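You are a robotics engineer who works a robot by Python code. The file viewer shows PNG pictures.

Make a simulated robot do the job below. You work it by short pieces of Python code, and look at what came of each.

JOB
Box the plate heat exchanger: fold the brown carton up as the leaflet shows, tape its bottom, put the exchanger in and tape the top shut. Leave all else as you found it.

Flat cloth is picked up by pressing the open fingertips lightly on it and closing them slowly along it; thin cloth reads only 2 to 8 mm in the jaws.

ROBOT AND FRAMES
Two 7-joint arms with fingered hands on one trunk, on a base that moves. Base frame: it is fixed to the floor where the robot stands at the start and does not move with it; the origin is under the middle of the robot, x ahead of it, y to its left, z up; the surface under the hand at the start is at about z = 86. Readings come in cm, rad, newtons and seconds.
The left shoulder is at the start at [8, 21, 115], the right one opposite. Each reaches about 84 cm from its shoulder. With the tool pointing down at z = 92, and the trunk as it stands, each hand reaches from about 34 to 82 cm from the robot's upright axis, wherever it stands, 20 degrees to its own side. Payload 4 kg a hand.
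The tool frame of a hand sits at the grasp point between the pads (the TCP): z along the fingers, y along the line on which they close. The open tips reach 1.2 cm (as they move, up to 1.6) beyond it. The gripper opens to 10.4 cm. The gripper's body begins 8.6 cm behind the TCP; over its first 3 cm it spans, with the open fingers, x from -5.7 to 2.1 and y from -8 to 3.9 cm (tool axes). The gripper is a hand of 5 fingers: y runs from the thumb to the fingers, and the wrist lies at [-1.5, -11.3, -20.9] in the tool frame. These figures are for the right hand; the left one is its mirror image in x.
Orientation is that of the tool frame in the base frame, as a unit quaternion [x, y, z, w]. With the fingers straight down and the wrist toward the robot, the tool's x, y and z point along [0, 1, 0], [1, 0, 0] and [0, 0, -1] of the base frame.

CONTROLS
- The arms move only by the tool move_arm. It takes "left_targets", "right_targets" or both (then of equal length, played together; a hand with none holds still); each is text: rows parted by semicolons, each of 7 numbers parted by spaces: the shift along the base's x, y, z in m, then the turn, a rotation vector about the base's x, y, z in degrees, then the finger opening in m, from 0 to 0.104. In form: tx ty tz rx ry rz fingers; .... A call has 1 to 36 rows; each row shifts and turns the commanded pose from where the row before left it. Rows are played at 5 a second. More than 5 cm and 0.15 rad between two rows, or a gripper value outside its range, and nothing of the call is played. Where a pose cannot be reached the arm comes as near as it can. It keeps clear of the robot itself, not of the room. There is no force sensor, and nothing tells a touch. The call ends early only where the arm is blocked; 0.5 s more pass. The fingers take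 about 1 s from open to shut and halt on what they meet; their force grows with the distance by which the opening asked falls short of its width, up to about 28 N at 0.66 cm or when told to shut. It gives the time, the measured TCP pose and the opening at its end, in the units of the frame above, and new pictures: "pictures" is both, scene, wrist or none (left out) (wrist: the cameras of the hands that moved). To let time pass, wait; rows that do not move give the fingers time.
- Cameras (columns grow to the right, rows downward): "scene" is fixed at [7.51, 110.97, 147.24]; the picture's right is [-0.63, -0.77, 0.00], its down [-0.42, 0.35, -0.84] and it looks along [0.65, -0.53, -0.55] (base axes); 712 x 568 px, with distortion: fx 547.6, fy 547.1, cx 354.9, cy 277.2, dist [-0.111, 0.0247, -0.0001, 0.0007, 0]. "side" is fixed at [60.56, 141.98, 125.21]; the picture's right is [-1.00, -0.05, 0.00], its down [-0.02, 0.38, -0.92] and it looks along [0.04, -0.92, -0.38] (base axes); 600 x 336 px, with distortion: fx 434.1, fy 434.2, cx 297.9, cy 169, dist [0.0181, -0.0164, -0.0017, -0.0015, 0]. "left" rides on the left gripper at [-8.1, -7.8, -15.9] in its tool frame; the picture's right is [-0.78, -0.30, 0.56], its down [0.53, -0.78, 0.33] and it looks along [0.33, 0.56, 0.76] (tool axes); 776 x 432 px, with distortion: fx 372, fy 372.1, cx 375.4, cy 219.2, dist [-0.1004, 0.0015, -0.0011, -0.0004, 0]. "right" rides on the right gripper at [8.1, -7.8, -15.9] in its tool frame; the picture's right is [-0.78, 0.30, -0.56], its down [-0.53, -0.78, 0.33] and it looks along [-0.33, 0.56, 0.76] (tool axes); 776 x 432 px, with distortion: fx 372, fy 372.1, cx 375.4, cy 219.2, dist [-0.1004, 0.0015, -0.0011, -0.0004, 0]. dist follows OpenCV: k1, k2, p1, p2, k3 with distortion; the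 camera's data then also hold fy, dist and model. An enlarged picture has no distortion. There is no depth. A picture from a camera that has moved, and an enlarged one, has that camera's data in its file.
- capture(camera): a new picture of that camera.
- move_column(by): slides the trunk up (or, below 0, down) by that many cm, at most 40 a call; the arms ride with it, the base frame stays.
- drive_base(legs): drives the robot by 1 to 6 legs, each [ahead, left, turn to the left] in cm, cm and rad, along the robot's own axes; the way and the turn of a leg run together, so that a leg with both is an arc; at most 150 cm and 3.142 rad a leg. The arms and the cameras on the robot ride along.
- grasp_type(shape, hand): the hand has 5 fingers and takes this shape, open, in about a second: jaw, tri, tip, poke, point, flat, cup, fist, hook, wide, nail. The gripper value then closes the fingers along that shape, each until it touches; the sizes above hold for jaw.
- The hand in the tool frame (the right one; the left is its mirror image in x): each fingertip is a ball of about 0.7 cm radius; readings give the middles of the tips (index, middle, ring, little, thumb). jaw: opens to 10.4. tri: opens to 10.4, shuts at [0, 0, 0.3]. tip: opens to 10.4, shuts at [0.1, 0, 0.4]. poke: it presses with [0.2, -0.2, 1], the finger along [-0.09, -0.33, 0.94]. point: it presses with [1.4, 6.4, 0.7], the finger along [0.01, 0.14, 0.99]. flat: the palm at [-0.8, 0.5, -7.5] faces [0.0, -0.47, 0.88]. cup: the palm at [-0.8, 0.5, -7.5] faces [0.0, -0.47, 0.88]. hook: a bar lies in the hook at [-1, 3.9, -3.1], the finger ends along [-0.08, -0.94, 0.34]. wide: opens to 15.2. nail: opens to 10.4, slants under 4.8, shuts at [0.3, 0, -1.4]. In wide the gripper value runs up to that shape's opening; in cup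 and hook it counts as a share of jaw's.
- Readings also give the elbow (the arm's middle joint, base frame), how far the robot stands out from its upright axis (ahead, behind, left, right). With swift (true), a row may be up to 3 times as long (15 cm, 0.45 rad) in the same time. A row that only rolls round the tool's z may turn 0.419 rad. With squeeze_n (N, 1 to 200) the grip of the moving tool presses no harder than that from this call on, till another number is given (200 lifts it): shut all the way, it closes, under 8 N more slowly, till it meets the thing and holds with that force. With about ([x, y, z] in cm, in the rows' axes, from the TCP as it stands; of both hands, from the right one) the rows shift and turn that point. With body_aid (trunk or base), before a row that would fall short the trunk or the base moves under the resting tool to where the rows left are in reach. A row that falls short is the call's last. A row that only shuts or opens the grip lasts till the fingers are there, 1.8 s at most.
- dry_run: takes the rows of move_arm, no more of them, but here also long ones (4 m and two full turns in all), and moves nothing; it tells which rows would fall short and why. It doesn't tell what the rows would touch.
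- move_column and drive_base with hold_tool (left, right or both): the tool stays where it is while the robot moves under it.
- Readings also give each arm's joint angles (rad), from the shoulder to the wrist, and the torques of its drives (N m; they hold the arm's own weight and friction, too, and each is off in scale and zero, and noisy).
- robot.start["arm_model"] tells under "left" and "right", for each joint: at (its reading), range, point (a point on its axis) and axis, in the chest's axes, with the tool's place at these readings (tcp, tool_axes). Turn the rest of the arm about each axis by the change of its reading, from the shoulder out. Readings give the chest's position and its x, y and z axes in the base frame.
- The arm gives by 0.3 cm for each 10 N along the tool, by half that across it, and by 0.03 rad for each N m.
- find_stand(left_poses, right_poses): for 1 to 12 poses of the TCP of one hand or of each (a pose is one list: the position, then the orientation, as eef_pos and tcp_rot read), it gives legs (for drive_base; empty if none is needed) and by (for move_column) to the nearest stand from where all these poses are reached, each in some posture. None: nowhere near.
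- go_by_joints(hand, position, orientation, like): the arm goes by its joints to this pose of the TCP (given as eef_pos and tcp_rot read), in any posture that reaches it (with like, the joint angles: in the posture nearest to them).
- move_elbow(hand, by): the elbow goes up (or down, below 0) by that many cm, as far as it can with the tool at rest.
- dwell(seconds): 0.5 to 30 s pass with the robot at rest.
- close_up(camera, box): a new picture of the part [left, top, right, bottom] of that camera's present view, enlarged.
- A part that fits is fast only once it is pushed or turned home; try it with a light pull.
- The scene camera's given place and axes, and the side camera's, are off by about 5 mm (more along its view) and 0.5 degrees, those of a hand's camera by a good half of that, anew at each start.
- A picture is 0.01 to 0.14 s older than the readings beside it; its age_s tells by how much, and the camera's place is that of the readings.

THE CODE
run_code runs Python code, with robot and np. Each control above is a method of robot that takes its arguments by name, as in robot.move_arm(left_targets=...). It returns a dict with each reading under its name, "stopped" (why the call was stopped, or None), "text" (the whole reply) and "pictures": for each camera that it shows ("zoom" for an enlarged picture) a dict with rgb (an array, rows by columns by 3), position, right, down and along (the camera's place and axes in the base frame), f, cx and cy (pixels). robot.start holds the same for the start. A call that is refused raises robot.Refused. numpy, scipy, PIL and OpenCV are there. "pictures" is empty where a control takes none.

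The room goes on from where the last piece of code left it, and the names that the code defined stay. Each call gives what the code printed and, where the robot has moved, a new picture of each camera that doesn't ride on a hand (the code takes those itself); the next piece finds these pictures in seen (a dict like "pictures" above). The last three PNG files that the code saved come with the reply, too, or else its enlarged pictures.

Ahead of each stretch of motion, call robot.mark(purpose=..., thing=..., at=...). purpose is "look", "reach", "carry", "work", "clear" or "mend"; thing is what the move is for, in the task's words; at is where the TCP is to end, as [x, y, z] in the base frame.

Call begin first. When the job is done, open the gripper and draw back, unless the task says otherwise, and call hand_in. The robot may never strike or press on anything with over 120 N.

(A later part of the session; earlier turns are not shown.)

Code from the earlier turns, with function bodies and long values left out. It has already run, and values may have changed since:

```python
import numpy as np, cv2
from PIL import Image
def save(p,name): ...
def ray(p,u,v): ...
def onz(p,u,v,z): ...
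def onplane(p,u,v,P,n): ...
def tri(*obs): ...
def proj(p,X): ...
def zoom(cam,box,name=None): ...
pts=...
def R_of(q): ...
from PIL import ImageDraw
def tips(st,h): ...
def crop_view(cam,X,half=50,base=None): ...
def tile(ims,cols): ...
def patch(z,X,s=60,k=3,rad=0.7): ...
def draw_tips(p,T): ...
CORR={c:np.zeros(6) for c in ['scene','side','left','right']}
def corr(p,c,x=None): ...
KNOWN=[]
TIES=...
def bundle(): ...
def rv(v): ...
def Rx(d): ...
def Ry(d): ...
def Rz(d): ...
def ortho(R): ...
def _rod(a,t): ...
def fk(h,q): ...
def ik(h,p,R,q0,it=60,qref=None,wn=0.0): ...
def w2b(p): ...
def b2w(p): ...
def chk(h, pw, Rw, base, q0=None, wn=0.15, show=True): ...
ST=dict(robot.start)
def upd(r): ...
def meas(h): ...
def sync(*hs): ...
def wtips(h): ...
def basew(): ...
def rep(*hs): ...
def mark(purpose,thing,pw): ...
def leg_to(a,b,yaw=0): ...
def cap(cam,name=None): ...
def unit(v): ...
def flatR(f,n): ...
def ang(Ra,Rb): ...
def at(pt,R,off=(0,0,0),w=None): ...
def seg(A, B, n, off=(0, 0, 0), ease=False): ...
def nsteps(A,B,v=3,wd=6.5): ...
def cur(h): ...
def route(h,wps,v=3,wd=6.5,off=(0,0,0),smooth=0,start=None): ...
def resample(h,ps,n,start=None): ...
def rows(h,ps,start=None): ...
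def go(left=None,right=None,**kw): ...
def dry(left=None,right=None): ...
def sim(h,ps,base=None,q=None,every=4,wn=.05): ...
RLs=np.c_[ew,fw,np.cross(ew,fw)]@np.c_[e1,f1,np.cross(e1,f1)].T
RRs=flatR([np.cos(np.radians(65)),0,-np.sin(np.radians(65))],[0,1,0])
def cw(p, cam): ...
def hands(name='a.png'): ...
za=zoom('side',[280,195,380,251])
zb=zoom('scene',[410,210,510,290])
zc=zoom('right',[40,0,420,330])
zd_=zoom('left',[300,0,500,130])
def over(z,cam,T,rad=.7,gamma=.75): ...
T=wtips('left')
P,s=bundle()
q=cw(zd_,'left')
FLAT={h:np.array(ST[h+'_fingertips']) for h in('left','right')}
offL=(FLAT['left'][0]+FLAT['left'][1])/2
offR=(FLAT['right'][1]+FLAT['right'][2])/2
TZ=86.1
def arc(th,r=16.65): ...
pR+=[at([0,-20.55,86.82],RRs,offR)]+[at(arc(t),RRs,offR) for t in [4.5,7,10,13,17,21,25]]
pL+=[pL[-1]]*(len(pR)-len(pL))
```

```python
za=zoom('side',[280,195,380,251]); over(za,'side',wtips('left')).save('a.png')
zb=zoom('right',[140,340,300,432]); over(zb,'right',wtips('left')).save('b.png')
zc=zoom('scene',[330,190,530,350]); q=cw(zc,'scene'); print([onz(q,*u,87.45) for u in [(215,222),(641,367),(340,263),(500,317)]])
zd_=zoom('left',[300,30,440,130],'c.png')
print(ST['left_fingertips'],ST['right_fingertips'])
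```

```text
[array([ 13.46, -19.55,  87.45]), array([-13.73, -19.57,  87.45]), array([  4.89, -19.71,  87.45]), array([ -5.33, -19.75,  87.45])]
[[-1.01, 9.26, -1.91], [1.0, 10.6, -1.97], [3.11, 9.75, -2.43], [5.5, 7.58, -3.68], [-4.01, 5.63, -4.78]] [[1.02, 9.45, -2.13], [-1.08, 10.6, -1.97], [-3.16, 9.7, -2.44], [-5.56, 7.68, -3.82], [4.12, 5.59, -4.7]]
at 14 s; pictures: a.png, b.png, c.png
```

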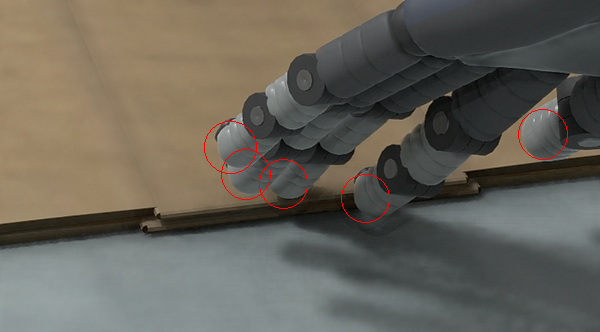

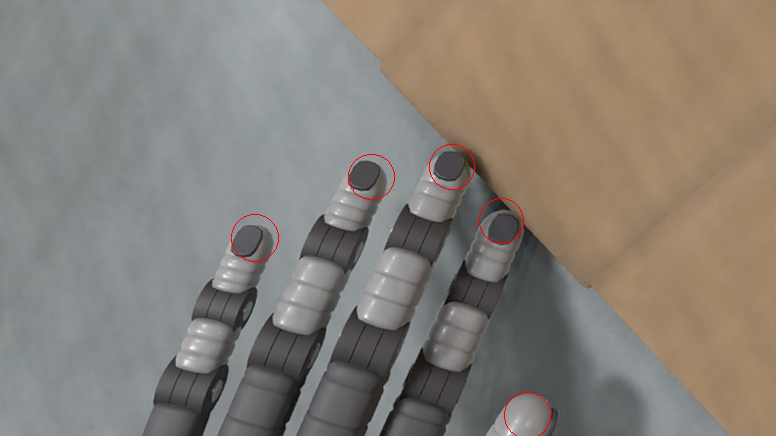

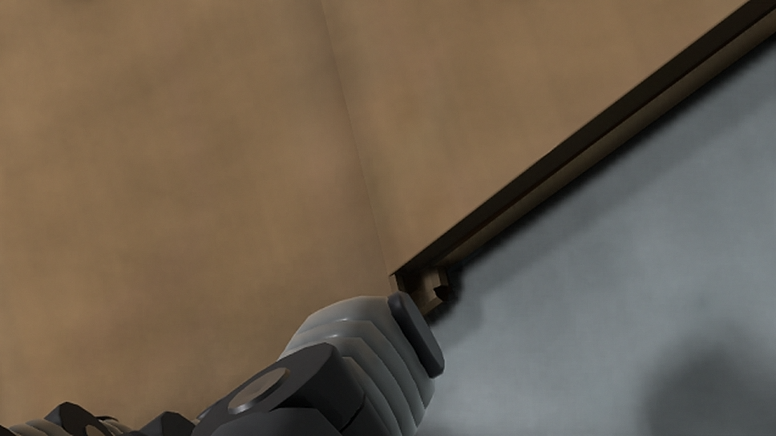

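```python
offL=np.array([0,9.95,-1.95])
RLs2=Ry(7)@RLs
print(np.array(ST['left_fingertips'])@RLs2.T-RLs2@offL)
mark('mend','brown carton',at([0,-19.8,86.85],RRs,offR)[0])
pR=route('right',[at([0,-21.3,89.5],RRs,offR),at([0,-21.2,86.85],RRs,offR)],v=1.5,off=offR)
pL=seg(cur('left'),at([0,22.0,87.2],RLs2,offL),3,offL); pL+=seg(pL[-1],at([0,21.8,86.55],RLs2,offL),len(pR)-3,offL)
pR+=seg(pR[-1],at([0,-19.8,86.85],RRs,offR),4,offR); pL+=[pL[-1]]*4
go(pL,pR); rep(); print(wtips('left'),wtips('right'))
print(ST['left_fingertips'],ST['right_fingertips'])
za=zoom('side',[280,195,380,251]); over(za,'side',wtips('left')).save('a.png')
zb=zoom('scene',[410,210,510,290]); over(zb,'scene',wtips('right')).save('b.png')
zd_=zoom('left',[300,30,440,130],'c.png')
```

```text
[[-1.17  0.35 -0.07]
 [ 1.15 -0.31  0.05]
 [ 2.81  0.94  1.08]
 [ 4.22  3.26  3.23]
 [-5.47  2.02  2.96]]
left [-3.25 31.79 87.22] w 0.01 dev [-0.22  0.32  0.21] rot [-0.38 -0.08  0.26] 
   q [ 1.    0.76 -1.16  1.38  1.   -1.36 -1.19] elbow [-37.33  42.1  104.67] tq [-1.3   7.85  3.19  5.21  1.13  0.7  -0.01]
right [ -1.42 -13.19  95.12] w 0.0 dev [ 0.02 -0.17  0.14] rot [-0.46  0.1  -0.31] 
   q [-0.51  0.6   1.07  1.62  0.07 -1.78  0.99] elbow [-33.24  -8.41 101.91] tq [-1.3   9.81 -2.72  4.31  1.17 -0.16  0.  ]
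t 16.7 base [-54.02   3.16 127.01   0.11] stopped None
[[-1.39 22.23 86.92]
 [ 1.05 22.14 86.78]
 [ 2.63 23.09 87.91]
 [ 4.03 25.44 90.04]
 [-5.65 24.15 89.77]] [[  2.52 -19.46  89.07]
 [  1.19 -20.15  87.09]
 [ -1.16 -20.02  87.11]
 [ -4.33 -20.1   88.4 ]
 [  3.42 -20.    94.44]]
[[-1.1, 9.44, -2.14], [1.14, 10.36, -1.77], [3.11, 9.75, -2.43], [5.5, 7.58, -3.68], [-4.01, 5.63, -4.78]] [[1.04, 9.28, -2.08], [-1.0, 10.69, -2.09], [-3.13, 9.75, -2.46], [-5.46, 7.59, -3.74], [4.12, 5.59, -4.7]]
at 17 s; pictures: scene, side, a.png, b.png, c.png
```

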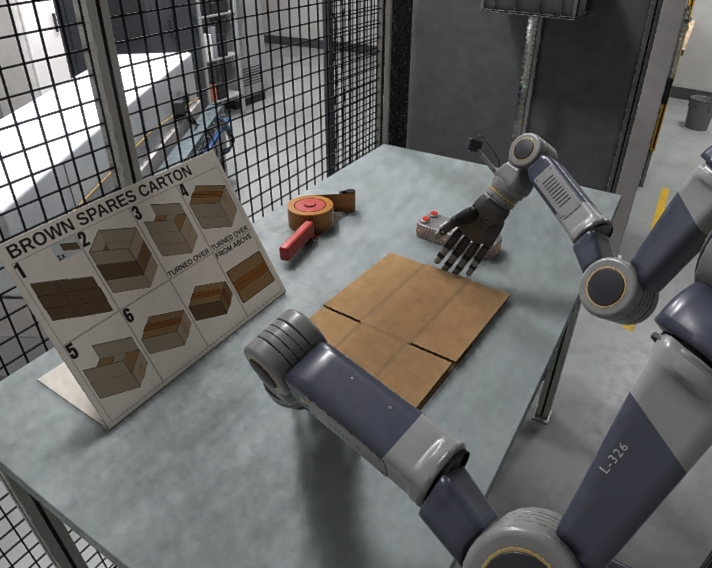

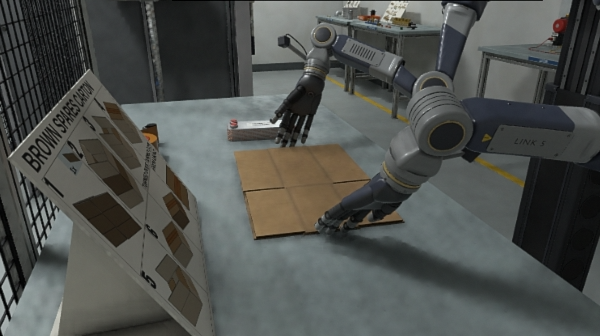

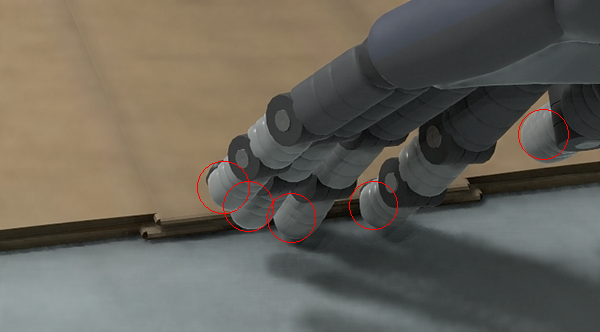

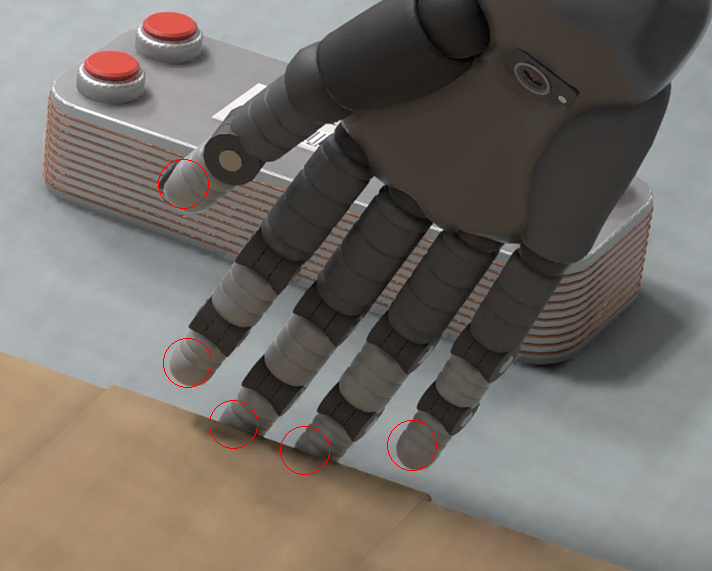

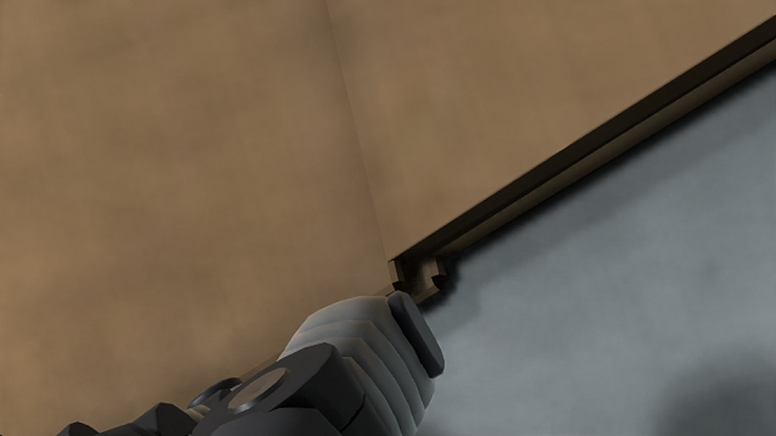

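```python
def arc(th,r=16.25): t=np.radians(th); return [0,-2.35-r*np.cos(t)-.7,86.42+r*np.sin(t)-.45]
mark('work','brown carton',at(arc(14),RRs,offR)[0])
pR=[at([0,-19.55,86.85],RRs,offR)]+[at(arc(t),RRs,offR) for t in [3,4.5,6.5,9,11.5,14]]
go(None,pR); rep(); print(wtips('left'),wtips('right'))
za=zoom('side',[230,110,410,245],'a.png')
zb=zoom('scene',[380,190,530,320]); over(zb,'scene',wtips('right')).save('b.png')
```

```text
left [-3.18 32.2  87.18] w 0.01 dev [-0.15  0.74  0.17] rot [-0.17 -0.13  0.63] 
   q [ 1.    0.77 -1.16  1.37  0.99 -1.36 -1.18] elbow [-37.21  42.18 104.9 ] tq [-5.03  6.47  1.93  6.16  2.68  0.72 -0.03]
right [ -1.62 -12.55  97.91] w 0.0 dev [-0.18 -0.52 -0.12] rot [-1.35  0.26 -0.78] 
   q [-0.52  0.64  1.02  1.67  0.02 -1.84  1.03] elbow [-32.2   -7.55 102.53] tq [-4.44 11.26 -3.81  2.81  2.71 -0.93 -0.03]
t 18.6 base [-54.04   3.14 127.     0.11] stopped None
[[-1.26 22.66 86.85]
 [ 1.21 22.55 86.58]
 [ 2.75 23.55 87.85]
 [ 4.13 25.89 89.99]
 [-5.54 24.54 89.7 ]] [[  2.26 -18.95  91.95]
 [  0.91 -19.65  89.99]
 [ -1.44 -19.51  90.  ]
 [ -4.61 -19.54  91.31]
 [  3.17 -19.41  97.33]]
at 19 s; pictures: scene, side, a.png, b.png
```

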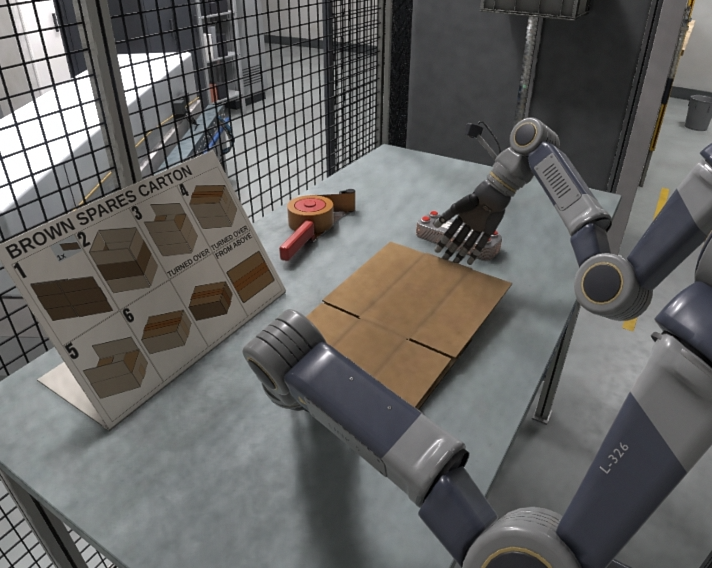

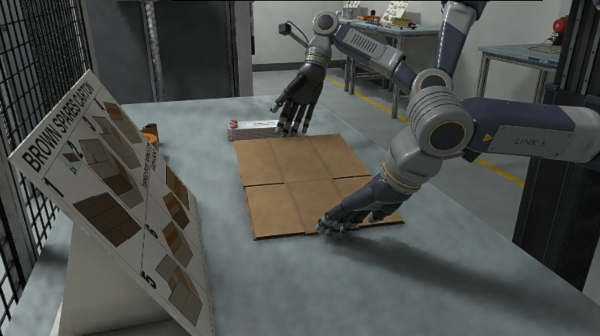

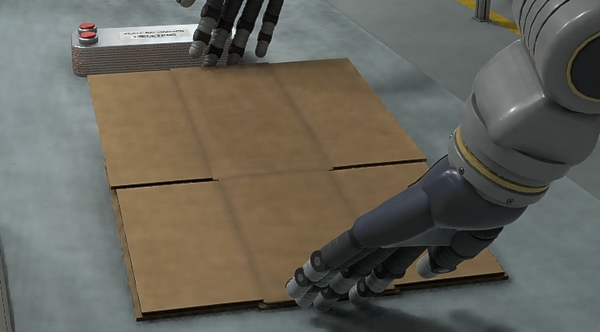

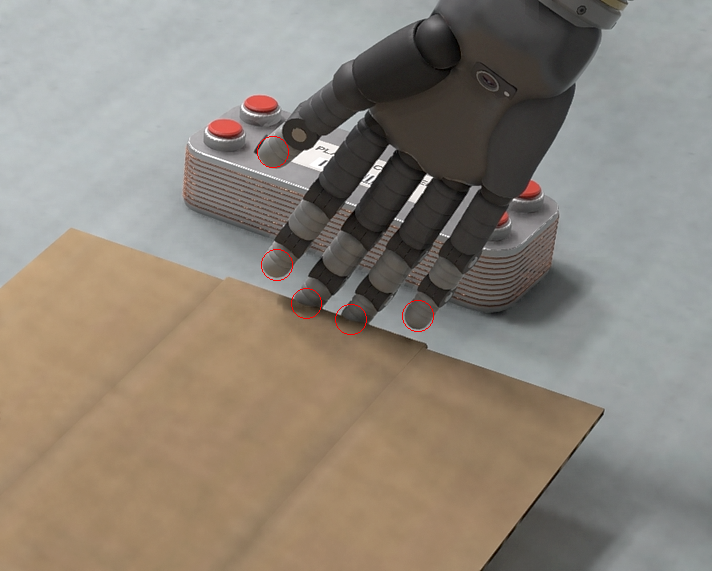

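```python
zs2=zoom('scene',[290,220,530,420],'a.png'); q=cw(za,'side'); print(proj(q,[[13.6,3.9,87.4],[13.6,3.9,88.6],[13.6,3.9,90.4],[13.6,-18.6,90.4]]))
print(onplane(q,110,186,[13.55,0,0],[1,0,0]),onplane(q,88,75,[13.55,0,0],[1,0,0]),onplane(q,140,313,[13.25,0,0],[1,0,0]))
hands('b.png');
```

```text
[[111.   197.54]
 [110.3  184.26]
 [109.24 164.07]
 [ 85.36  75.82]]
[13.55  2.93 88.  ] [ 13.55 -15.46  91.53] [13.25 18.68 85.23]
at 19 s; pictures: a.png, b.png
```

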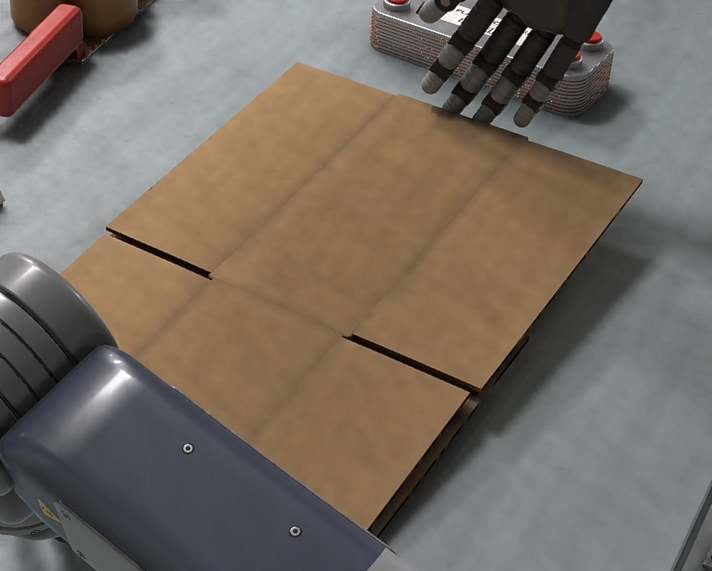

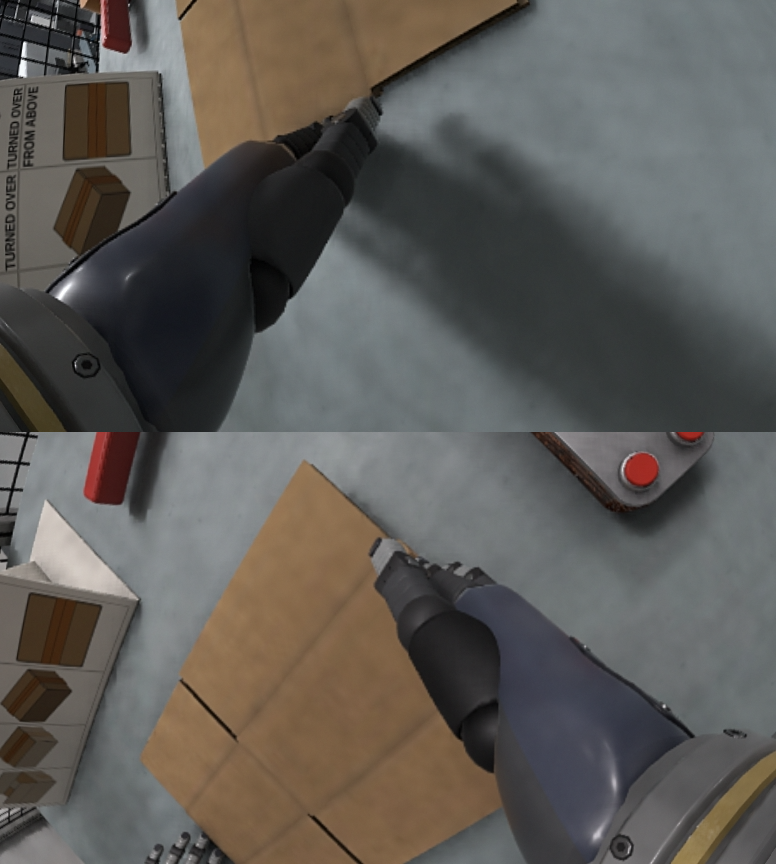

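```python
zs3=zoom('scene',[420,320,490,385],'a.png'); q=cw(zs2,'scene')
for u in [(481,389),(528,338),(642,181),(470,392)]: print(onplane(q,*u,[-13.7,0,0],[1,0,0]))
for u in [(107,228),(298,62)]: print(onplane(q,*u,[13.5,0,0],[1,0,0]))
zl3=zoom('left',[340,0,560,120],'b.png')
```

```text
[-13.7    4.79  88.77]
[-13.7   -1.67  88.1 ]
[-13.7  -19.22  89.75]
[-13.7    6.37  89.7 ]
[13.5   4.34 88.62]
[ 13.5  -19.28  90.13]
at 19 s; pictures: a.png, b.png
```

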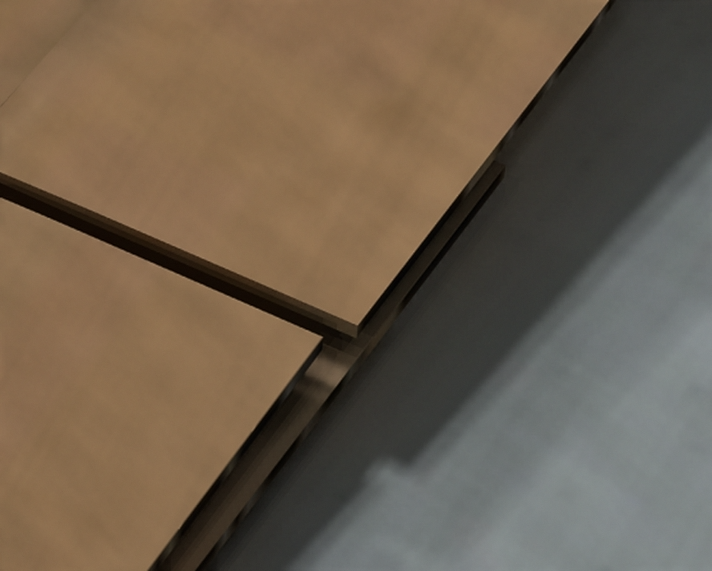

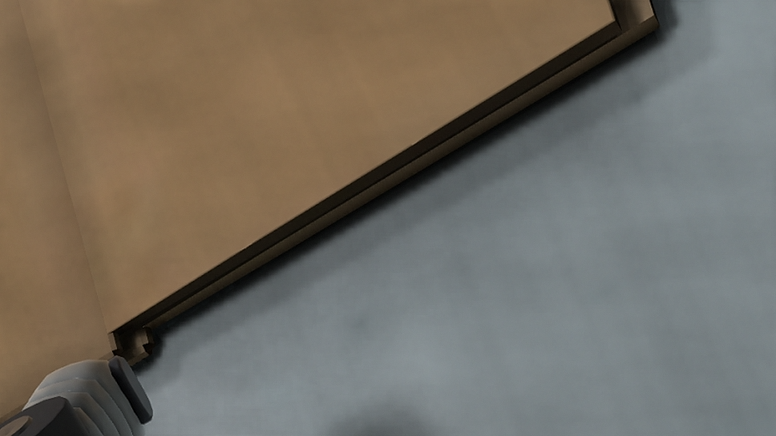

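```python
A_=np.array([21.75,86.4])
def diag(d,el): e=np.radians(el); return [0,A_[0]-d*np.cos(e),A_[1]+d*np.sin(e)]
mark('work','brown carton',at(diag(39.9,10),RRs,offR)[0])
pR=[at(diag(d,e),RRs,offR) for d,e in zip(np.linspace(40.72,39.9,7)[1:],np.linspace(4.9,10,7)[1:])]
go(None,pR); rep(); print(wtips('left'),wtips('right'))
zs2=zoom('scene',[290,190,530,420],'a.png'); za=zoom('side',[280,195,380,251],'b.png')
```

```text
left [-3.2  32.15 87.07] w 0.01 dev [-0.17  0.68  0.06] rot [0.27 0.07 0.94] 
   q [ 1.    0.77 -1.16  1.37  0.99 -1.36 -1.18] elbow [-37.02  42.08 104.67] tq [-6.19  6.71  1.82  7.19  3.44  0.81 -0.04]
right [ -1.49 -11.27 101.64] w 0.0 dev [-0.05 -0.5   0.18] rot [-1.72  0.14 -0.81] 
   q [-0.53  0.72  0.98  1.73 -0.05 -1.93  1.07] elbow [-30.77  -7.16 103.78] tq [-4.1  11.66 -4.    2.02  2.53 -0.99  0.06]
t 20.3 base [-54.02   3.19 126.95   0.11] stopped None
[[-1.28 22.82 86.64]
 [ 1.21 22.46 86.8 ]
 [ 2.78 23.52 87.65]
 [ 4.16 25.85 89.8 ]
 [-5.51 24.45 89.54]] [[  2.46 -17.78  95.67]
 [  0.95 -18.08  93.75]
 [ -1.45 -18.04  93.81]
 [ -4.47 -18.3   95.08]
 [  3.29 -18.13 101.11]]
at 20 s; pictures: scene, side, a.png, b.png
```

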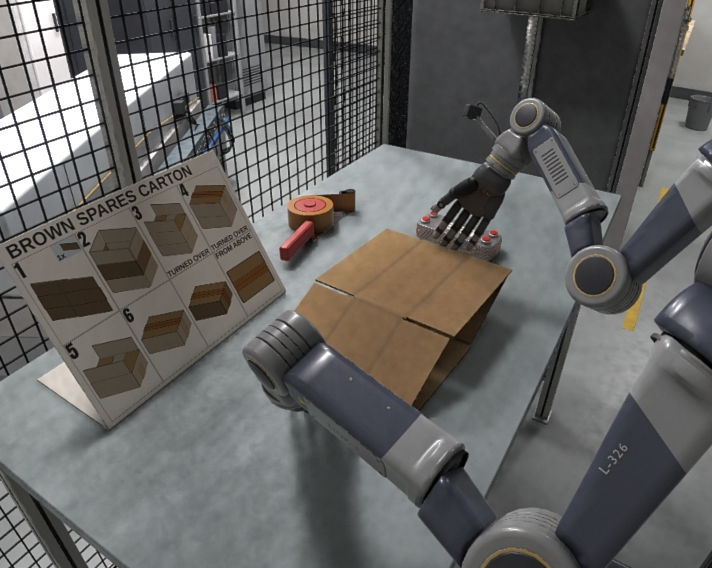

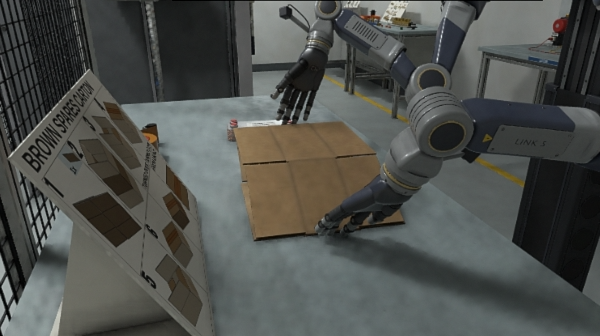

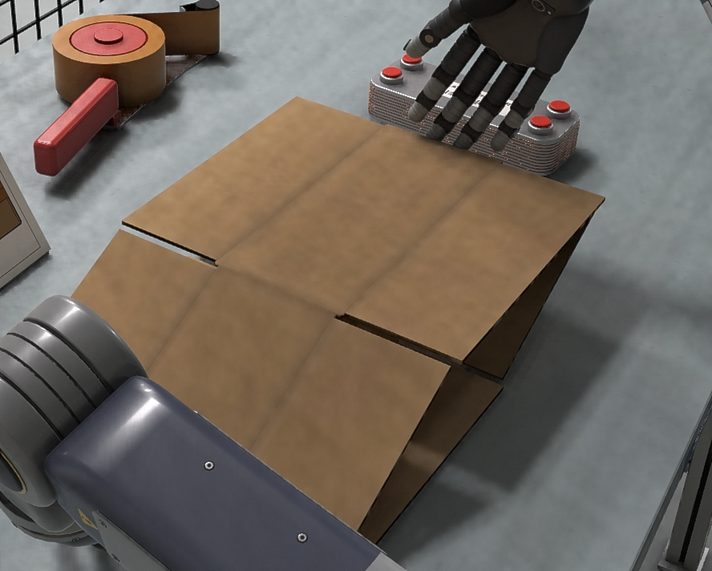

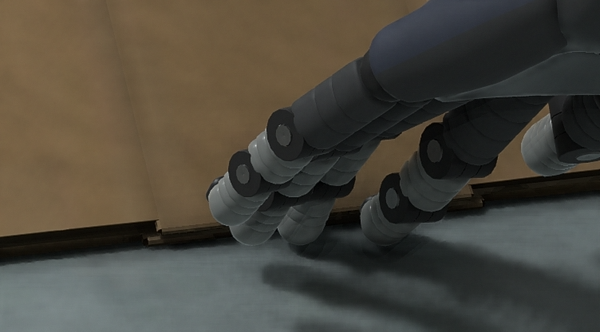

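```python
def arc(th,r=16.35): t=np.radians(th); return [0,-2.1-r*np.cos(t)-.7,86.4+r*np.sin(t)-.1]
mark('work','brown carton',at(arc(70),RRs,offR)[0])
pR=[at(arc(t,r),RRs,offR) for t,r in zip(np.linspace(31,70,11),np.linspace(16.45,16.1,11))]
go(None,pR); rep(); print(wtips('left'),wtips('right'))
zs2=zoom('scene',[270,150,530,420],'a.png'); hands('b.png');
```

```text
left [-3.29 31.9  87.08] w 0.01 dev [-0.26  0.44  0.07] rot [0.07 0.27 0.34] 
   q [ 0.99  0.77 -1.17  1.37  0.99 -1.36 -1.18] elbow [-36.96  42.15 105.02] tq [-0.68  8.35  3.43  6.07  1.54  0.75 -0.01]
right [ -1.45  -1.5  109.49] w 0.0 dev [-0.01  0.02 -0.07] rot [-0.61  0.23 -0.29] 
   q [-0.73  0.9   0.87  1.77 -0.22 -2.    1.29] elbow [-30.38  -1.82 107.5 ] tq [-0.5  11.5  -2.53  3.18  0.99  0.15 -0.08]
t 23.0 base [-53.98   3.19 126.95   0.11] stopped None
[[-1.42 22.36 86.7 ]
 [ 0.72 21.25 87.04]
 [ 2.61 23.21 87.67]
 [ 4.01 25.54 89.81]
 [-5.67 24.24 89.59]] [[  2.48  -7.83 103.45]
 [  0.98  -7.68 101.62]
 [ -1.46  -7.74 101.49]
 [ -4.38  -8.44 102.8 ]
 [  3.39  -8.31 108.82]]
at 23 s; pictures: scene, side, a.png, b.png
```

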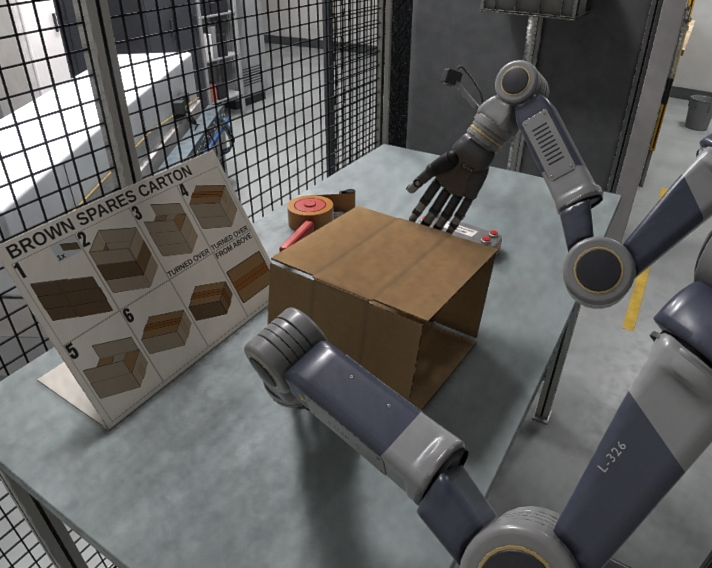

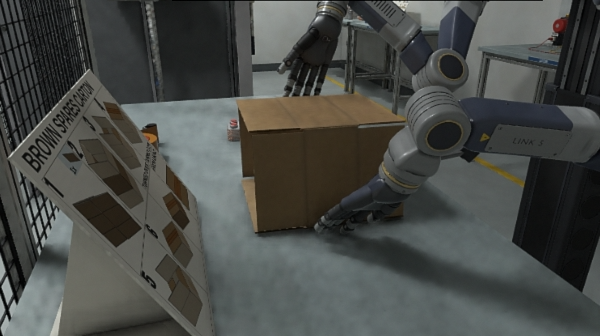

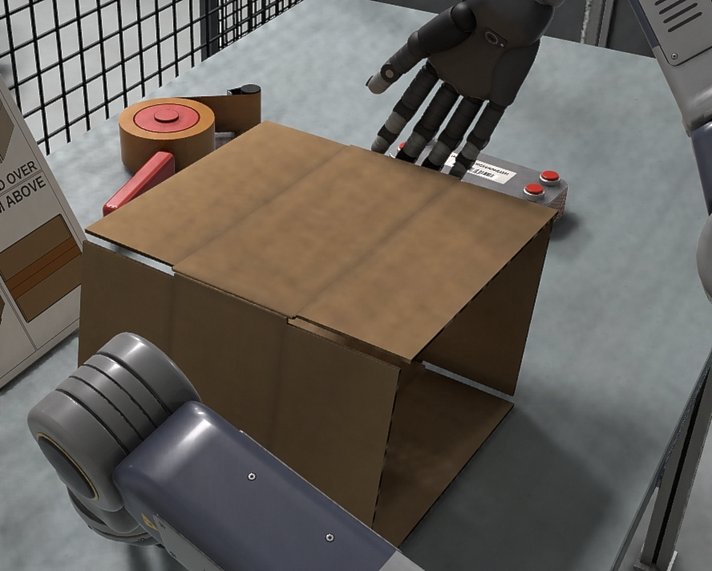

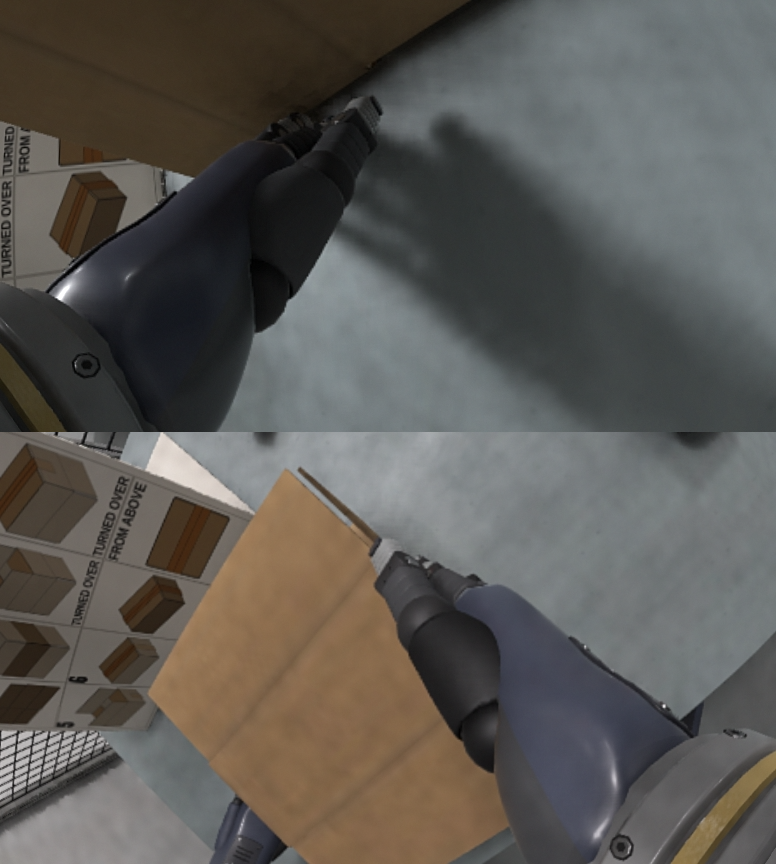

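```python
p,R=meas('left'); print('cam',p+R@[-8.1,-7.8,-15.9],'wrist',p+R@[1.5,-11.3,-20.9])
mark('work','brown carton',at(arc(112),RRs,offR)[0])
pR=[at(arc(t,r),RRs,offR) for t,r in zip(np.linspace(75,112,9),np.linspace(16.0,15.4,9))]
go(None,pR); rep(); print(wtips('left'),wtips('right'))
zs2=zoom('scene',[230,150,530,420],'a.png'); hands('b.png');
```

```text
cam [-15.02  32.2  102.62] wrist [ -7.65  36.79 109.97]
left [-3.32 31.93 87.09] w 0.01 dev [-0.29  0.47  0.08] rot [-0.04  0.28  0.22] 
   q [ 0.99  0.77 -1.17  1.37  0.99 -1.36 -1.18] elbow [-37.01  42.2  104.85] tq [-1.18  8.6   3.55  5.82  1.41  0.85 -0.01]
right [ -1.48   9.64 108.46] w 0.0 dev [-0.04 -0.11 -0.25] rot [-0.39  0.14 -0.14] 
   q [-0.95  0.9   0.81  1.66 -0.28 -1.8   1.54] elbow [-34.47   1.61 107.31] tq [-1.   11.79 -3.07  4.02  1.04  0.49 -0.03]
t 25.4 base [-54.02   3.22 126.96   0.11] stopped None
[[-1.51 22.61 86.71]
 [ 0.88 21.96 86.64]
 [ 2.56 23.23 87.69]
 [ 3.97 25.56 89.83]
 [-5.72 24.28 89.61]] [[  2.57   3.33 102.41]
 [  0.99   2.93 100.38]
 [ -1.27   2.8  100.31]
 [ -4.37   2.73 101.74]
 [  3.39   2.84 107.77]]
at 25 s; pictures: scene, side, a.png, b.png
```

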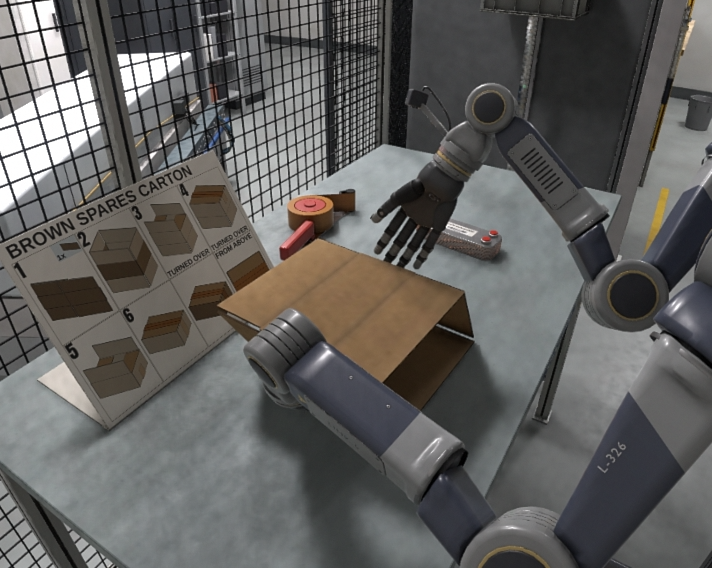

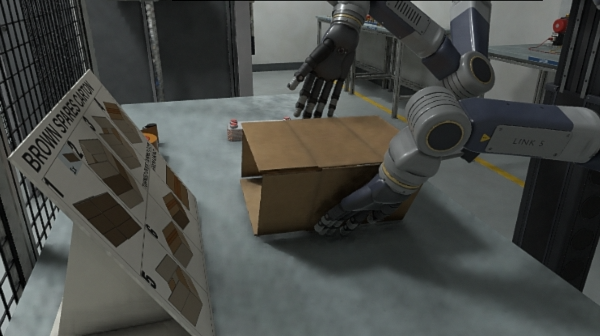

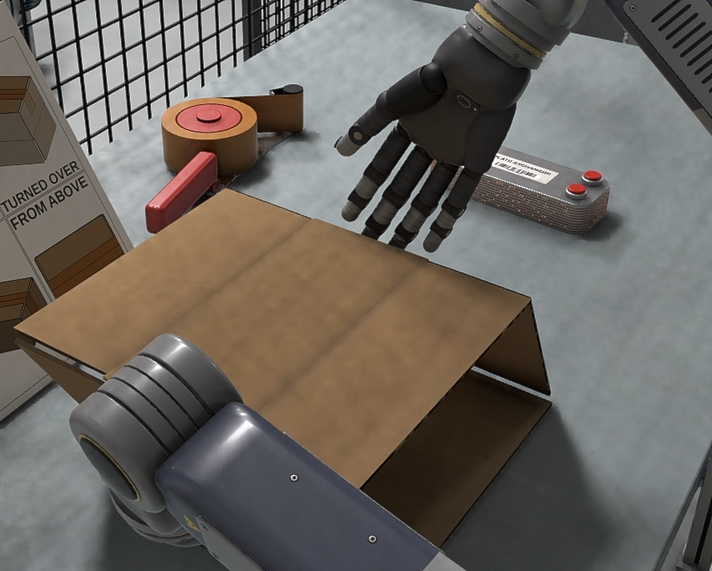

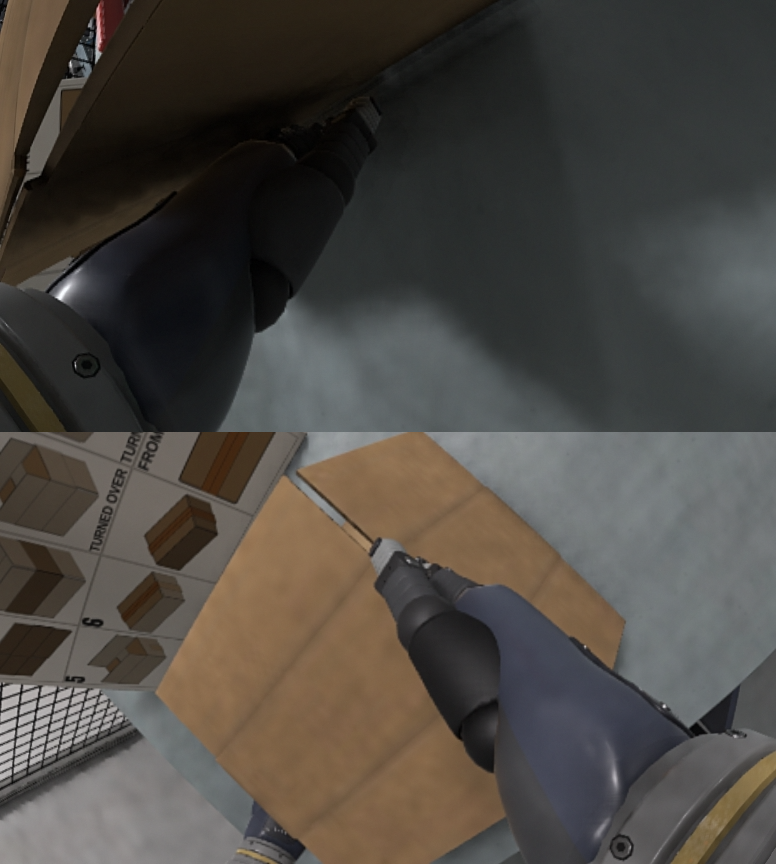

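```python
OFF={'left':np.array([1.0,9.9,-2.05]),'right':np.array([-1.0,9.9,-2.05])}
def clampR(h,pitch,toe=6,yaw=0):
    s=1 if h=='right' else -1
    return Rz(yaw)@Ry(pitch)@Rz(s*toe)@flatR([1,0,0],[0,s,0])
def clamp(h,c,half,pitch,toe=6,yaw=0):
    s=1 if h=='right' else -1
    return at(np.array(c,float)+Rz(yaw)@[0,-s*half,0],clampR(h,pitch,toe,yaw),OFF[h])
for cz in (127,135):
  b=basew(); b[2]=cz; print(b)
  for h in('left','right'):
    ps=route(h,[clamp(h,[0,9.7,94.8],12.8,90)],off=OFF[h]); n0=len(ps)
    for t in np.linspace(0,90,13)[1:]:
        tr_=np.radians(t); ps.append(clamp(h,[-5*t/90,9.7,TZ+.8+8.7*np.cos(tr_)+13.6*np.sin(tr_)],12.8,90-t))
    o=sim(h,ps,base=b,every=0)
    for i in range(n0-1,len(ps),3): print(h,o[i][0],'%.1f %.1f'%o[i][1:3],o[i][3][3].round(),o[i][3][5].round())
```

```text
[-54.02   3.22 127.     0.11]
left [ 0.72  1.15 -1.14  1.22  1.52 -1.59  1.97] 0.0 0.0 [-27.  43. 114.] [ -1.  32. 122.]
left [ 1.02  1.05 -1.19  1.75  1.37 -1.4   2.02] 0.0 0.0 [-35.  47. 112.] [-12.  32. 125.]
left [ 1.36  0.77 -1.35  2.1   1.11 -1.19  1.82] 0.0 0.0 [-44.  45. 105.] [-22.  32. 121.]
left [ 1.86  0.89 -2.04  2.18  1.04 -0.43  1.5 ] 0.0 0.0 [-55.  46. 109.] [-29.  32. 113.]
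left [ 1.71  1.05 -2.5   1.9   0.99  0.55  1.27] 0.0 0.0 [-51.  50. 114.] [-32.  32. 100.]
right [-0.63  1.07  1.01  1.25 -0.33 -2.    1.42] 0.0 0.0 [-27.  -1. 112.] [ -1. -13. 122.]
right [-0.95  1.02  1.16  1.77 -0.35 -1.94  1.16] 0.0 0.0 [-33.   4. 111.] [-12. -13. 125.]
right [-1.29  0.8   1.39  2.12 -0.06 -1.67  1.03] 0.0 0.0 [-42.   3. 106.] [-22. -13. 121.]
right [-1.83  0.81  2.07  2.21  0.44 -1.18  0.52] 0.0 0.0 [-54.   3. 107.] [-29. -13. 113.]
right [-1.77  0.94  2.5   1.92  1.15 -1.28 -0.44] 0.0 0.0 [-52.   7. 111.] [-32. -13. 100.]
[-54.02   3.22 135.     0.11]
left [ 0.64  0.9  -0.95  1.13  1.23 -1.6   1.82] 0.0 0.0 [-29.  39. 116.] [ -0.  32. 122.]
left [ 0.97  0.68 -1.06  1.69  1.07 -1.48  1.79] 0.0 0.0 [-38.  40. 111.] [-12.  32. 125.]
left [ 1.43  0.21 -1.23  1.99  0.85 -1.36  1.34] 0.0 0.0 [-47.  30. 106.] [-22.  32. 121.]
left [ 1.43 -0.42 -0.72  1.98  0.94 -1.39  0.36] 0.0 0.0 [-49.  11. 108.] [-29.  32. 113.]
left [ 1.3  -0.44 -0.44  1.61  1.45 -1.38 -0.36] 0.0 0.0 [-51.  10. 109.] [-32.  32. 100.]
right [-0.61  0.91  1.    1.16 -0.2  -1.84  1.41] 0.0 0.0 [-28.  -3. 116.] [ -1. -13. 122.]
right [-0.93  0.69  1.1   1.72 -0.02 -1.77  1.31] 0.0 0.0 [-37.  -2. 111.] [-12. -13. 125.]
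right [-1.45  0.21  1.36  2.02  0.33 -1.32  1.4 ] 0.0 0.0 [-47. -12. 106.] [-22. -13. 121.]
right [-1.21 -0.44  0.64  2.    0.1  -0.41  1.94] 0.0 0.0 [-52. -31. 108.] [-29. -13. 113.]
right [-0.55 -0.41  0.11  1.63 -0.26  0.36  1.86] 0.0 0.0 [-58. -25. 108.] [-32. -13. 100.]
at 25 s; pictures: none, as the robot has not moved
```

```python
mark('clear','brown carton',at([0,-6.5,97],RRs,offR)[0])
pR=route('right',[at([0,-1.5,100.6],RRs,offR),at([0,-6.5,98],RRs,offR)],v=1.6,off=offR,smooth=1)
go(None,pR); rep('right')
zs2=zoom('scene',[230,150,530,420],'a.png'); za=zoom('side',[220,80,440,245],'b.png')
```

```text
right [ -1.37  -0.03 106.43] w 9.58 dev [ 0.07 -0.31  0.3 ] rot [-0.03  0.1  -0.31] 
   q [-0.79  0.83  0.92  1.75 -0.17 -1.9   1.32] elbow [-32.59  -1.75 106.27] tq [-0.82 10.87 -3.02  4.15  0.63  0.46  0.  ]
t 27.3 base [-54.03   3.24 127.07   0.11] stopped None
at 28 s; pictures: scene, side, a.png, b.png
```

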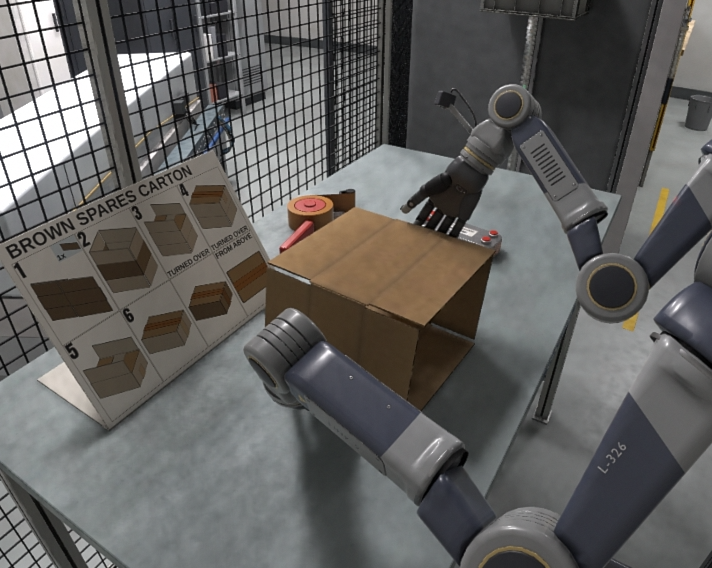

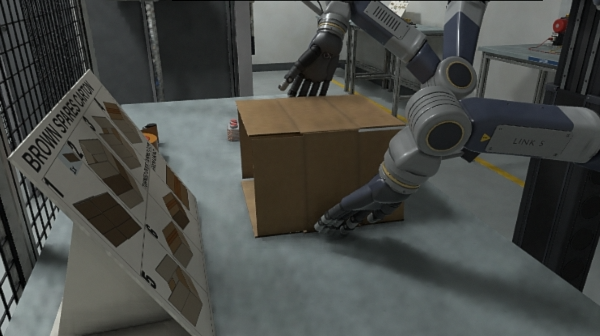

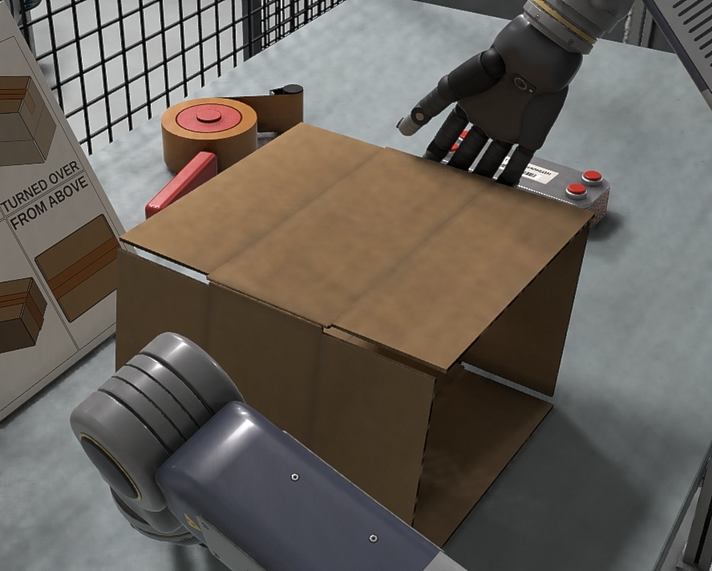

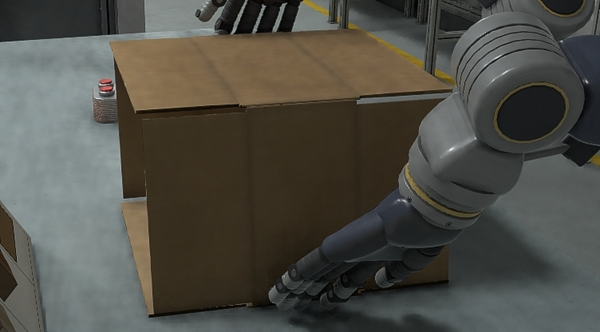

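```python
qs=cw(zs2,'scene');qd=cw(za,'side')
for a,b in [((302,123),(110,41)),((120,239),(134,109)),((594,210),(357,28)),((386,147),(191,37))]: print(tri((qs,*a),(qd,*b)))
print(onz(qs,553,405,86.4),onz(qd,150,315,86.4),wtips('right'))
r=upd(robot.dwell(seconds=0.5)); rep('right'); print(wtips('right'))
zb=zoom('right',[250,50,520,220],'a.png'); zoom('scene',[390,180,490,260],'b.png');
```

```text
(array([ 13.37,  -5.87, 103.54]), array([0.02, 0.02]))
(array([ 13.54,  17.32, 103.46]), array([0.11, 0.11]))
(array([-13.64,  -6.11, 103.54]), array([0.07, 0.07]))
(array([  4.87,  -6.06, 103.52]), array([0.08, 0.08]))
[-13.78  -3.22  86.4 ] [13.35 20.37 86.4 ] [[  2.63  -6.89 100.18]
 [  1.09  -6.7   98.31]
 [ -1.17  -6.82  98.24]
 [ -4.28  -6.89  99.66]
 [  3.47  -6.84 105.7 ]]
right [ -1.35   0.01 106.43] w 0.03 dev [ 0.09 -0.28  0.3 ] rot [-0.06  0.14 -0.16] 
   q [-0.79  0.83  0.92  1.75 -0.18 -1.9   1.32] elbow [-32.59  -1.75 106.27] tq [-0.74 10.35 -2.38  3.37  0.85  0.51 -0.1 ]
t 28.1 base [-54.04   3.27 127.07   0.11] stopped None
[[  2.66  -6.85 100.19]
 [  1.18  -6.76  98.35]
 [ -1.14  -6.78  98.24]
 [ -4.25  -6.87  99.67]
 [  3.51  -6.79 105.7 ]]
at 28 s; pictures: scene, side, a.png, b.png
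```

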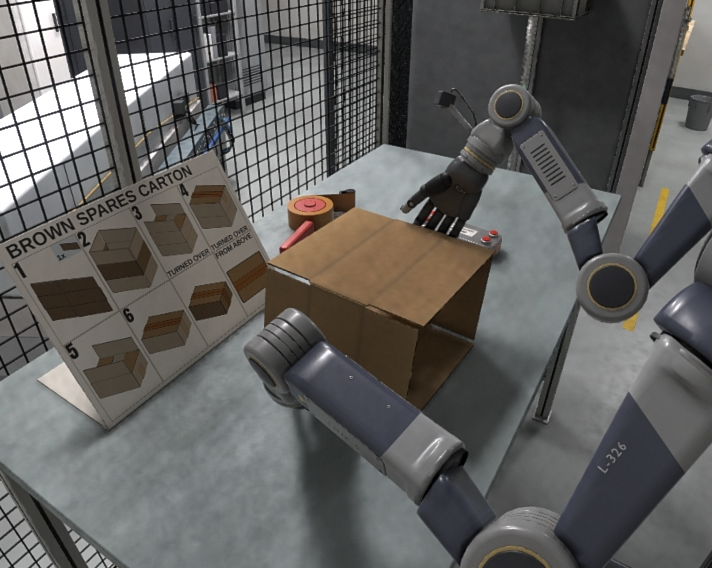

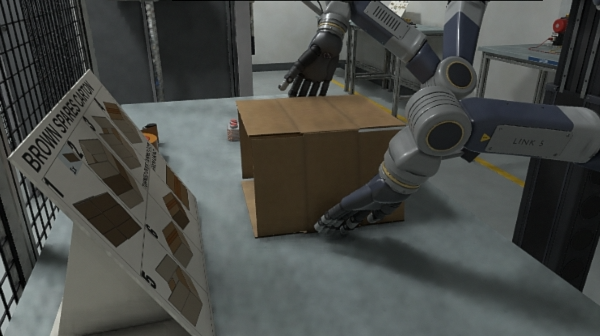

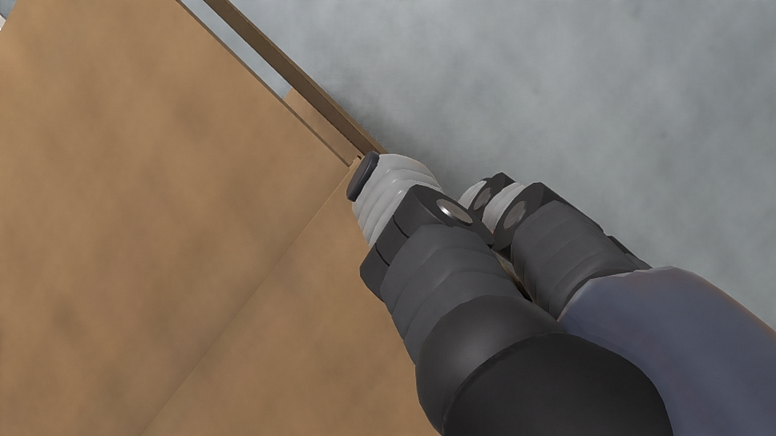

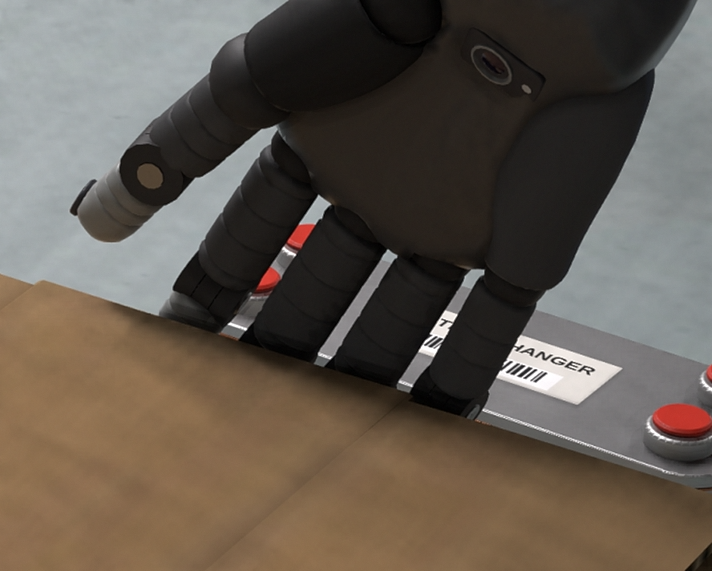

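```python
X=onplane(qs,530,296,[-13.65,0,0],[1,0,0]); print(X,np.degrees(np.arctan2(X[2]-.3-86.4,-(X[1]+3.25))))
X=onplane(qs,15,327,[13.45,0,0],[1,0,0]); print(X,np.degrees(np.arctan2(X[2]-.3-86.4,-(X[1]-20.4))))
def push(th,r=15.0,B=(-3.3,86.4)):
    t=np.radians(th); return [0,B[0]-r*np.cos(t)-1.0*np.sin(t),B[1]+r*np.sin(t)-1.0*np.cos(t)]
RLs3=Rx(-16)@RLs2; Lp=at([0,21.7,86.6],RLs3,offL); print(Lp[0]+FLAT['left']@RLs3.T,Lp[0]+RLs3@[-8.1,-7.8,-15.9],Lp[0]+RLs3@[1.5,-11.3,-20.9])
print(push(117),push(130)); sim('left',[Lp]*2); sim('right',[at(push(t),RRs,offR) for t in range(90,131,5)]);
```

```text
[-13.65   4.7  101.78] 117.80386092778225
[ 13.45  28.06 101.79] 116.9182573607447
[[-1.24 21.82 86.63]
 [ 1.11 21.63 86.33]
 [ 2.81 22.9  87.38]
 [ 4.18 25.76 88.62]
 [-5.47 24.46 88.89]] [-14.84  35.75  99.15] [ -7.47  42.17 104.99]
[0, np.float64(2.6188509719048327), np.float64(100.21908836256507)] [0, np.float64(5.575769702179112), np.float64(98.53345425647122)]
left 0 q [ 1.    0.72 -1.07  1.15  1.27 -1.31 -1.44] err 0.0 0.0 elb [-38.  41. 104.] wr [ -7.  42. 105.]
left 1 q [ 1.    0.72 -1.08  1.15  1.27 -1.31 -1.44] err 0.0 0.0 elb [-38.  41. 104.] wr [ -7.  42. 105.]
right 0 q [-0.82  0.91  0.87  1.73 -0.25 -1.93  1.37] err 0.0 0.0 elb [-32.   0. 108.] wr [-11. -11. 127.]
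right 4 q [-0.96  0.94  0.91  1.67 -0.33 -1.82  1.44] err 0.0 0.0 elb [-34.   2. 109.] wr [-11.  -5. 126.]
right 8 q [-1.08  0.94  0.96  1.59 -0.37 -1.67  1.51] err 0.0 0.0 elb [-37.   4. 109.] wr [-11.  -1. 124.]
at 28 s; pictures: none, as the robot has not moved
```

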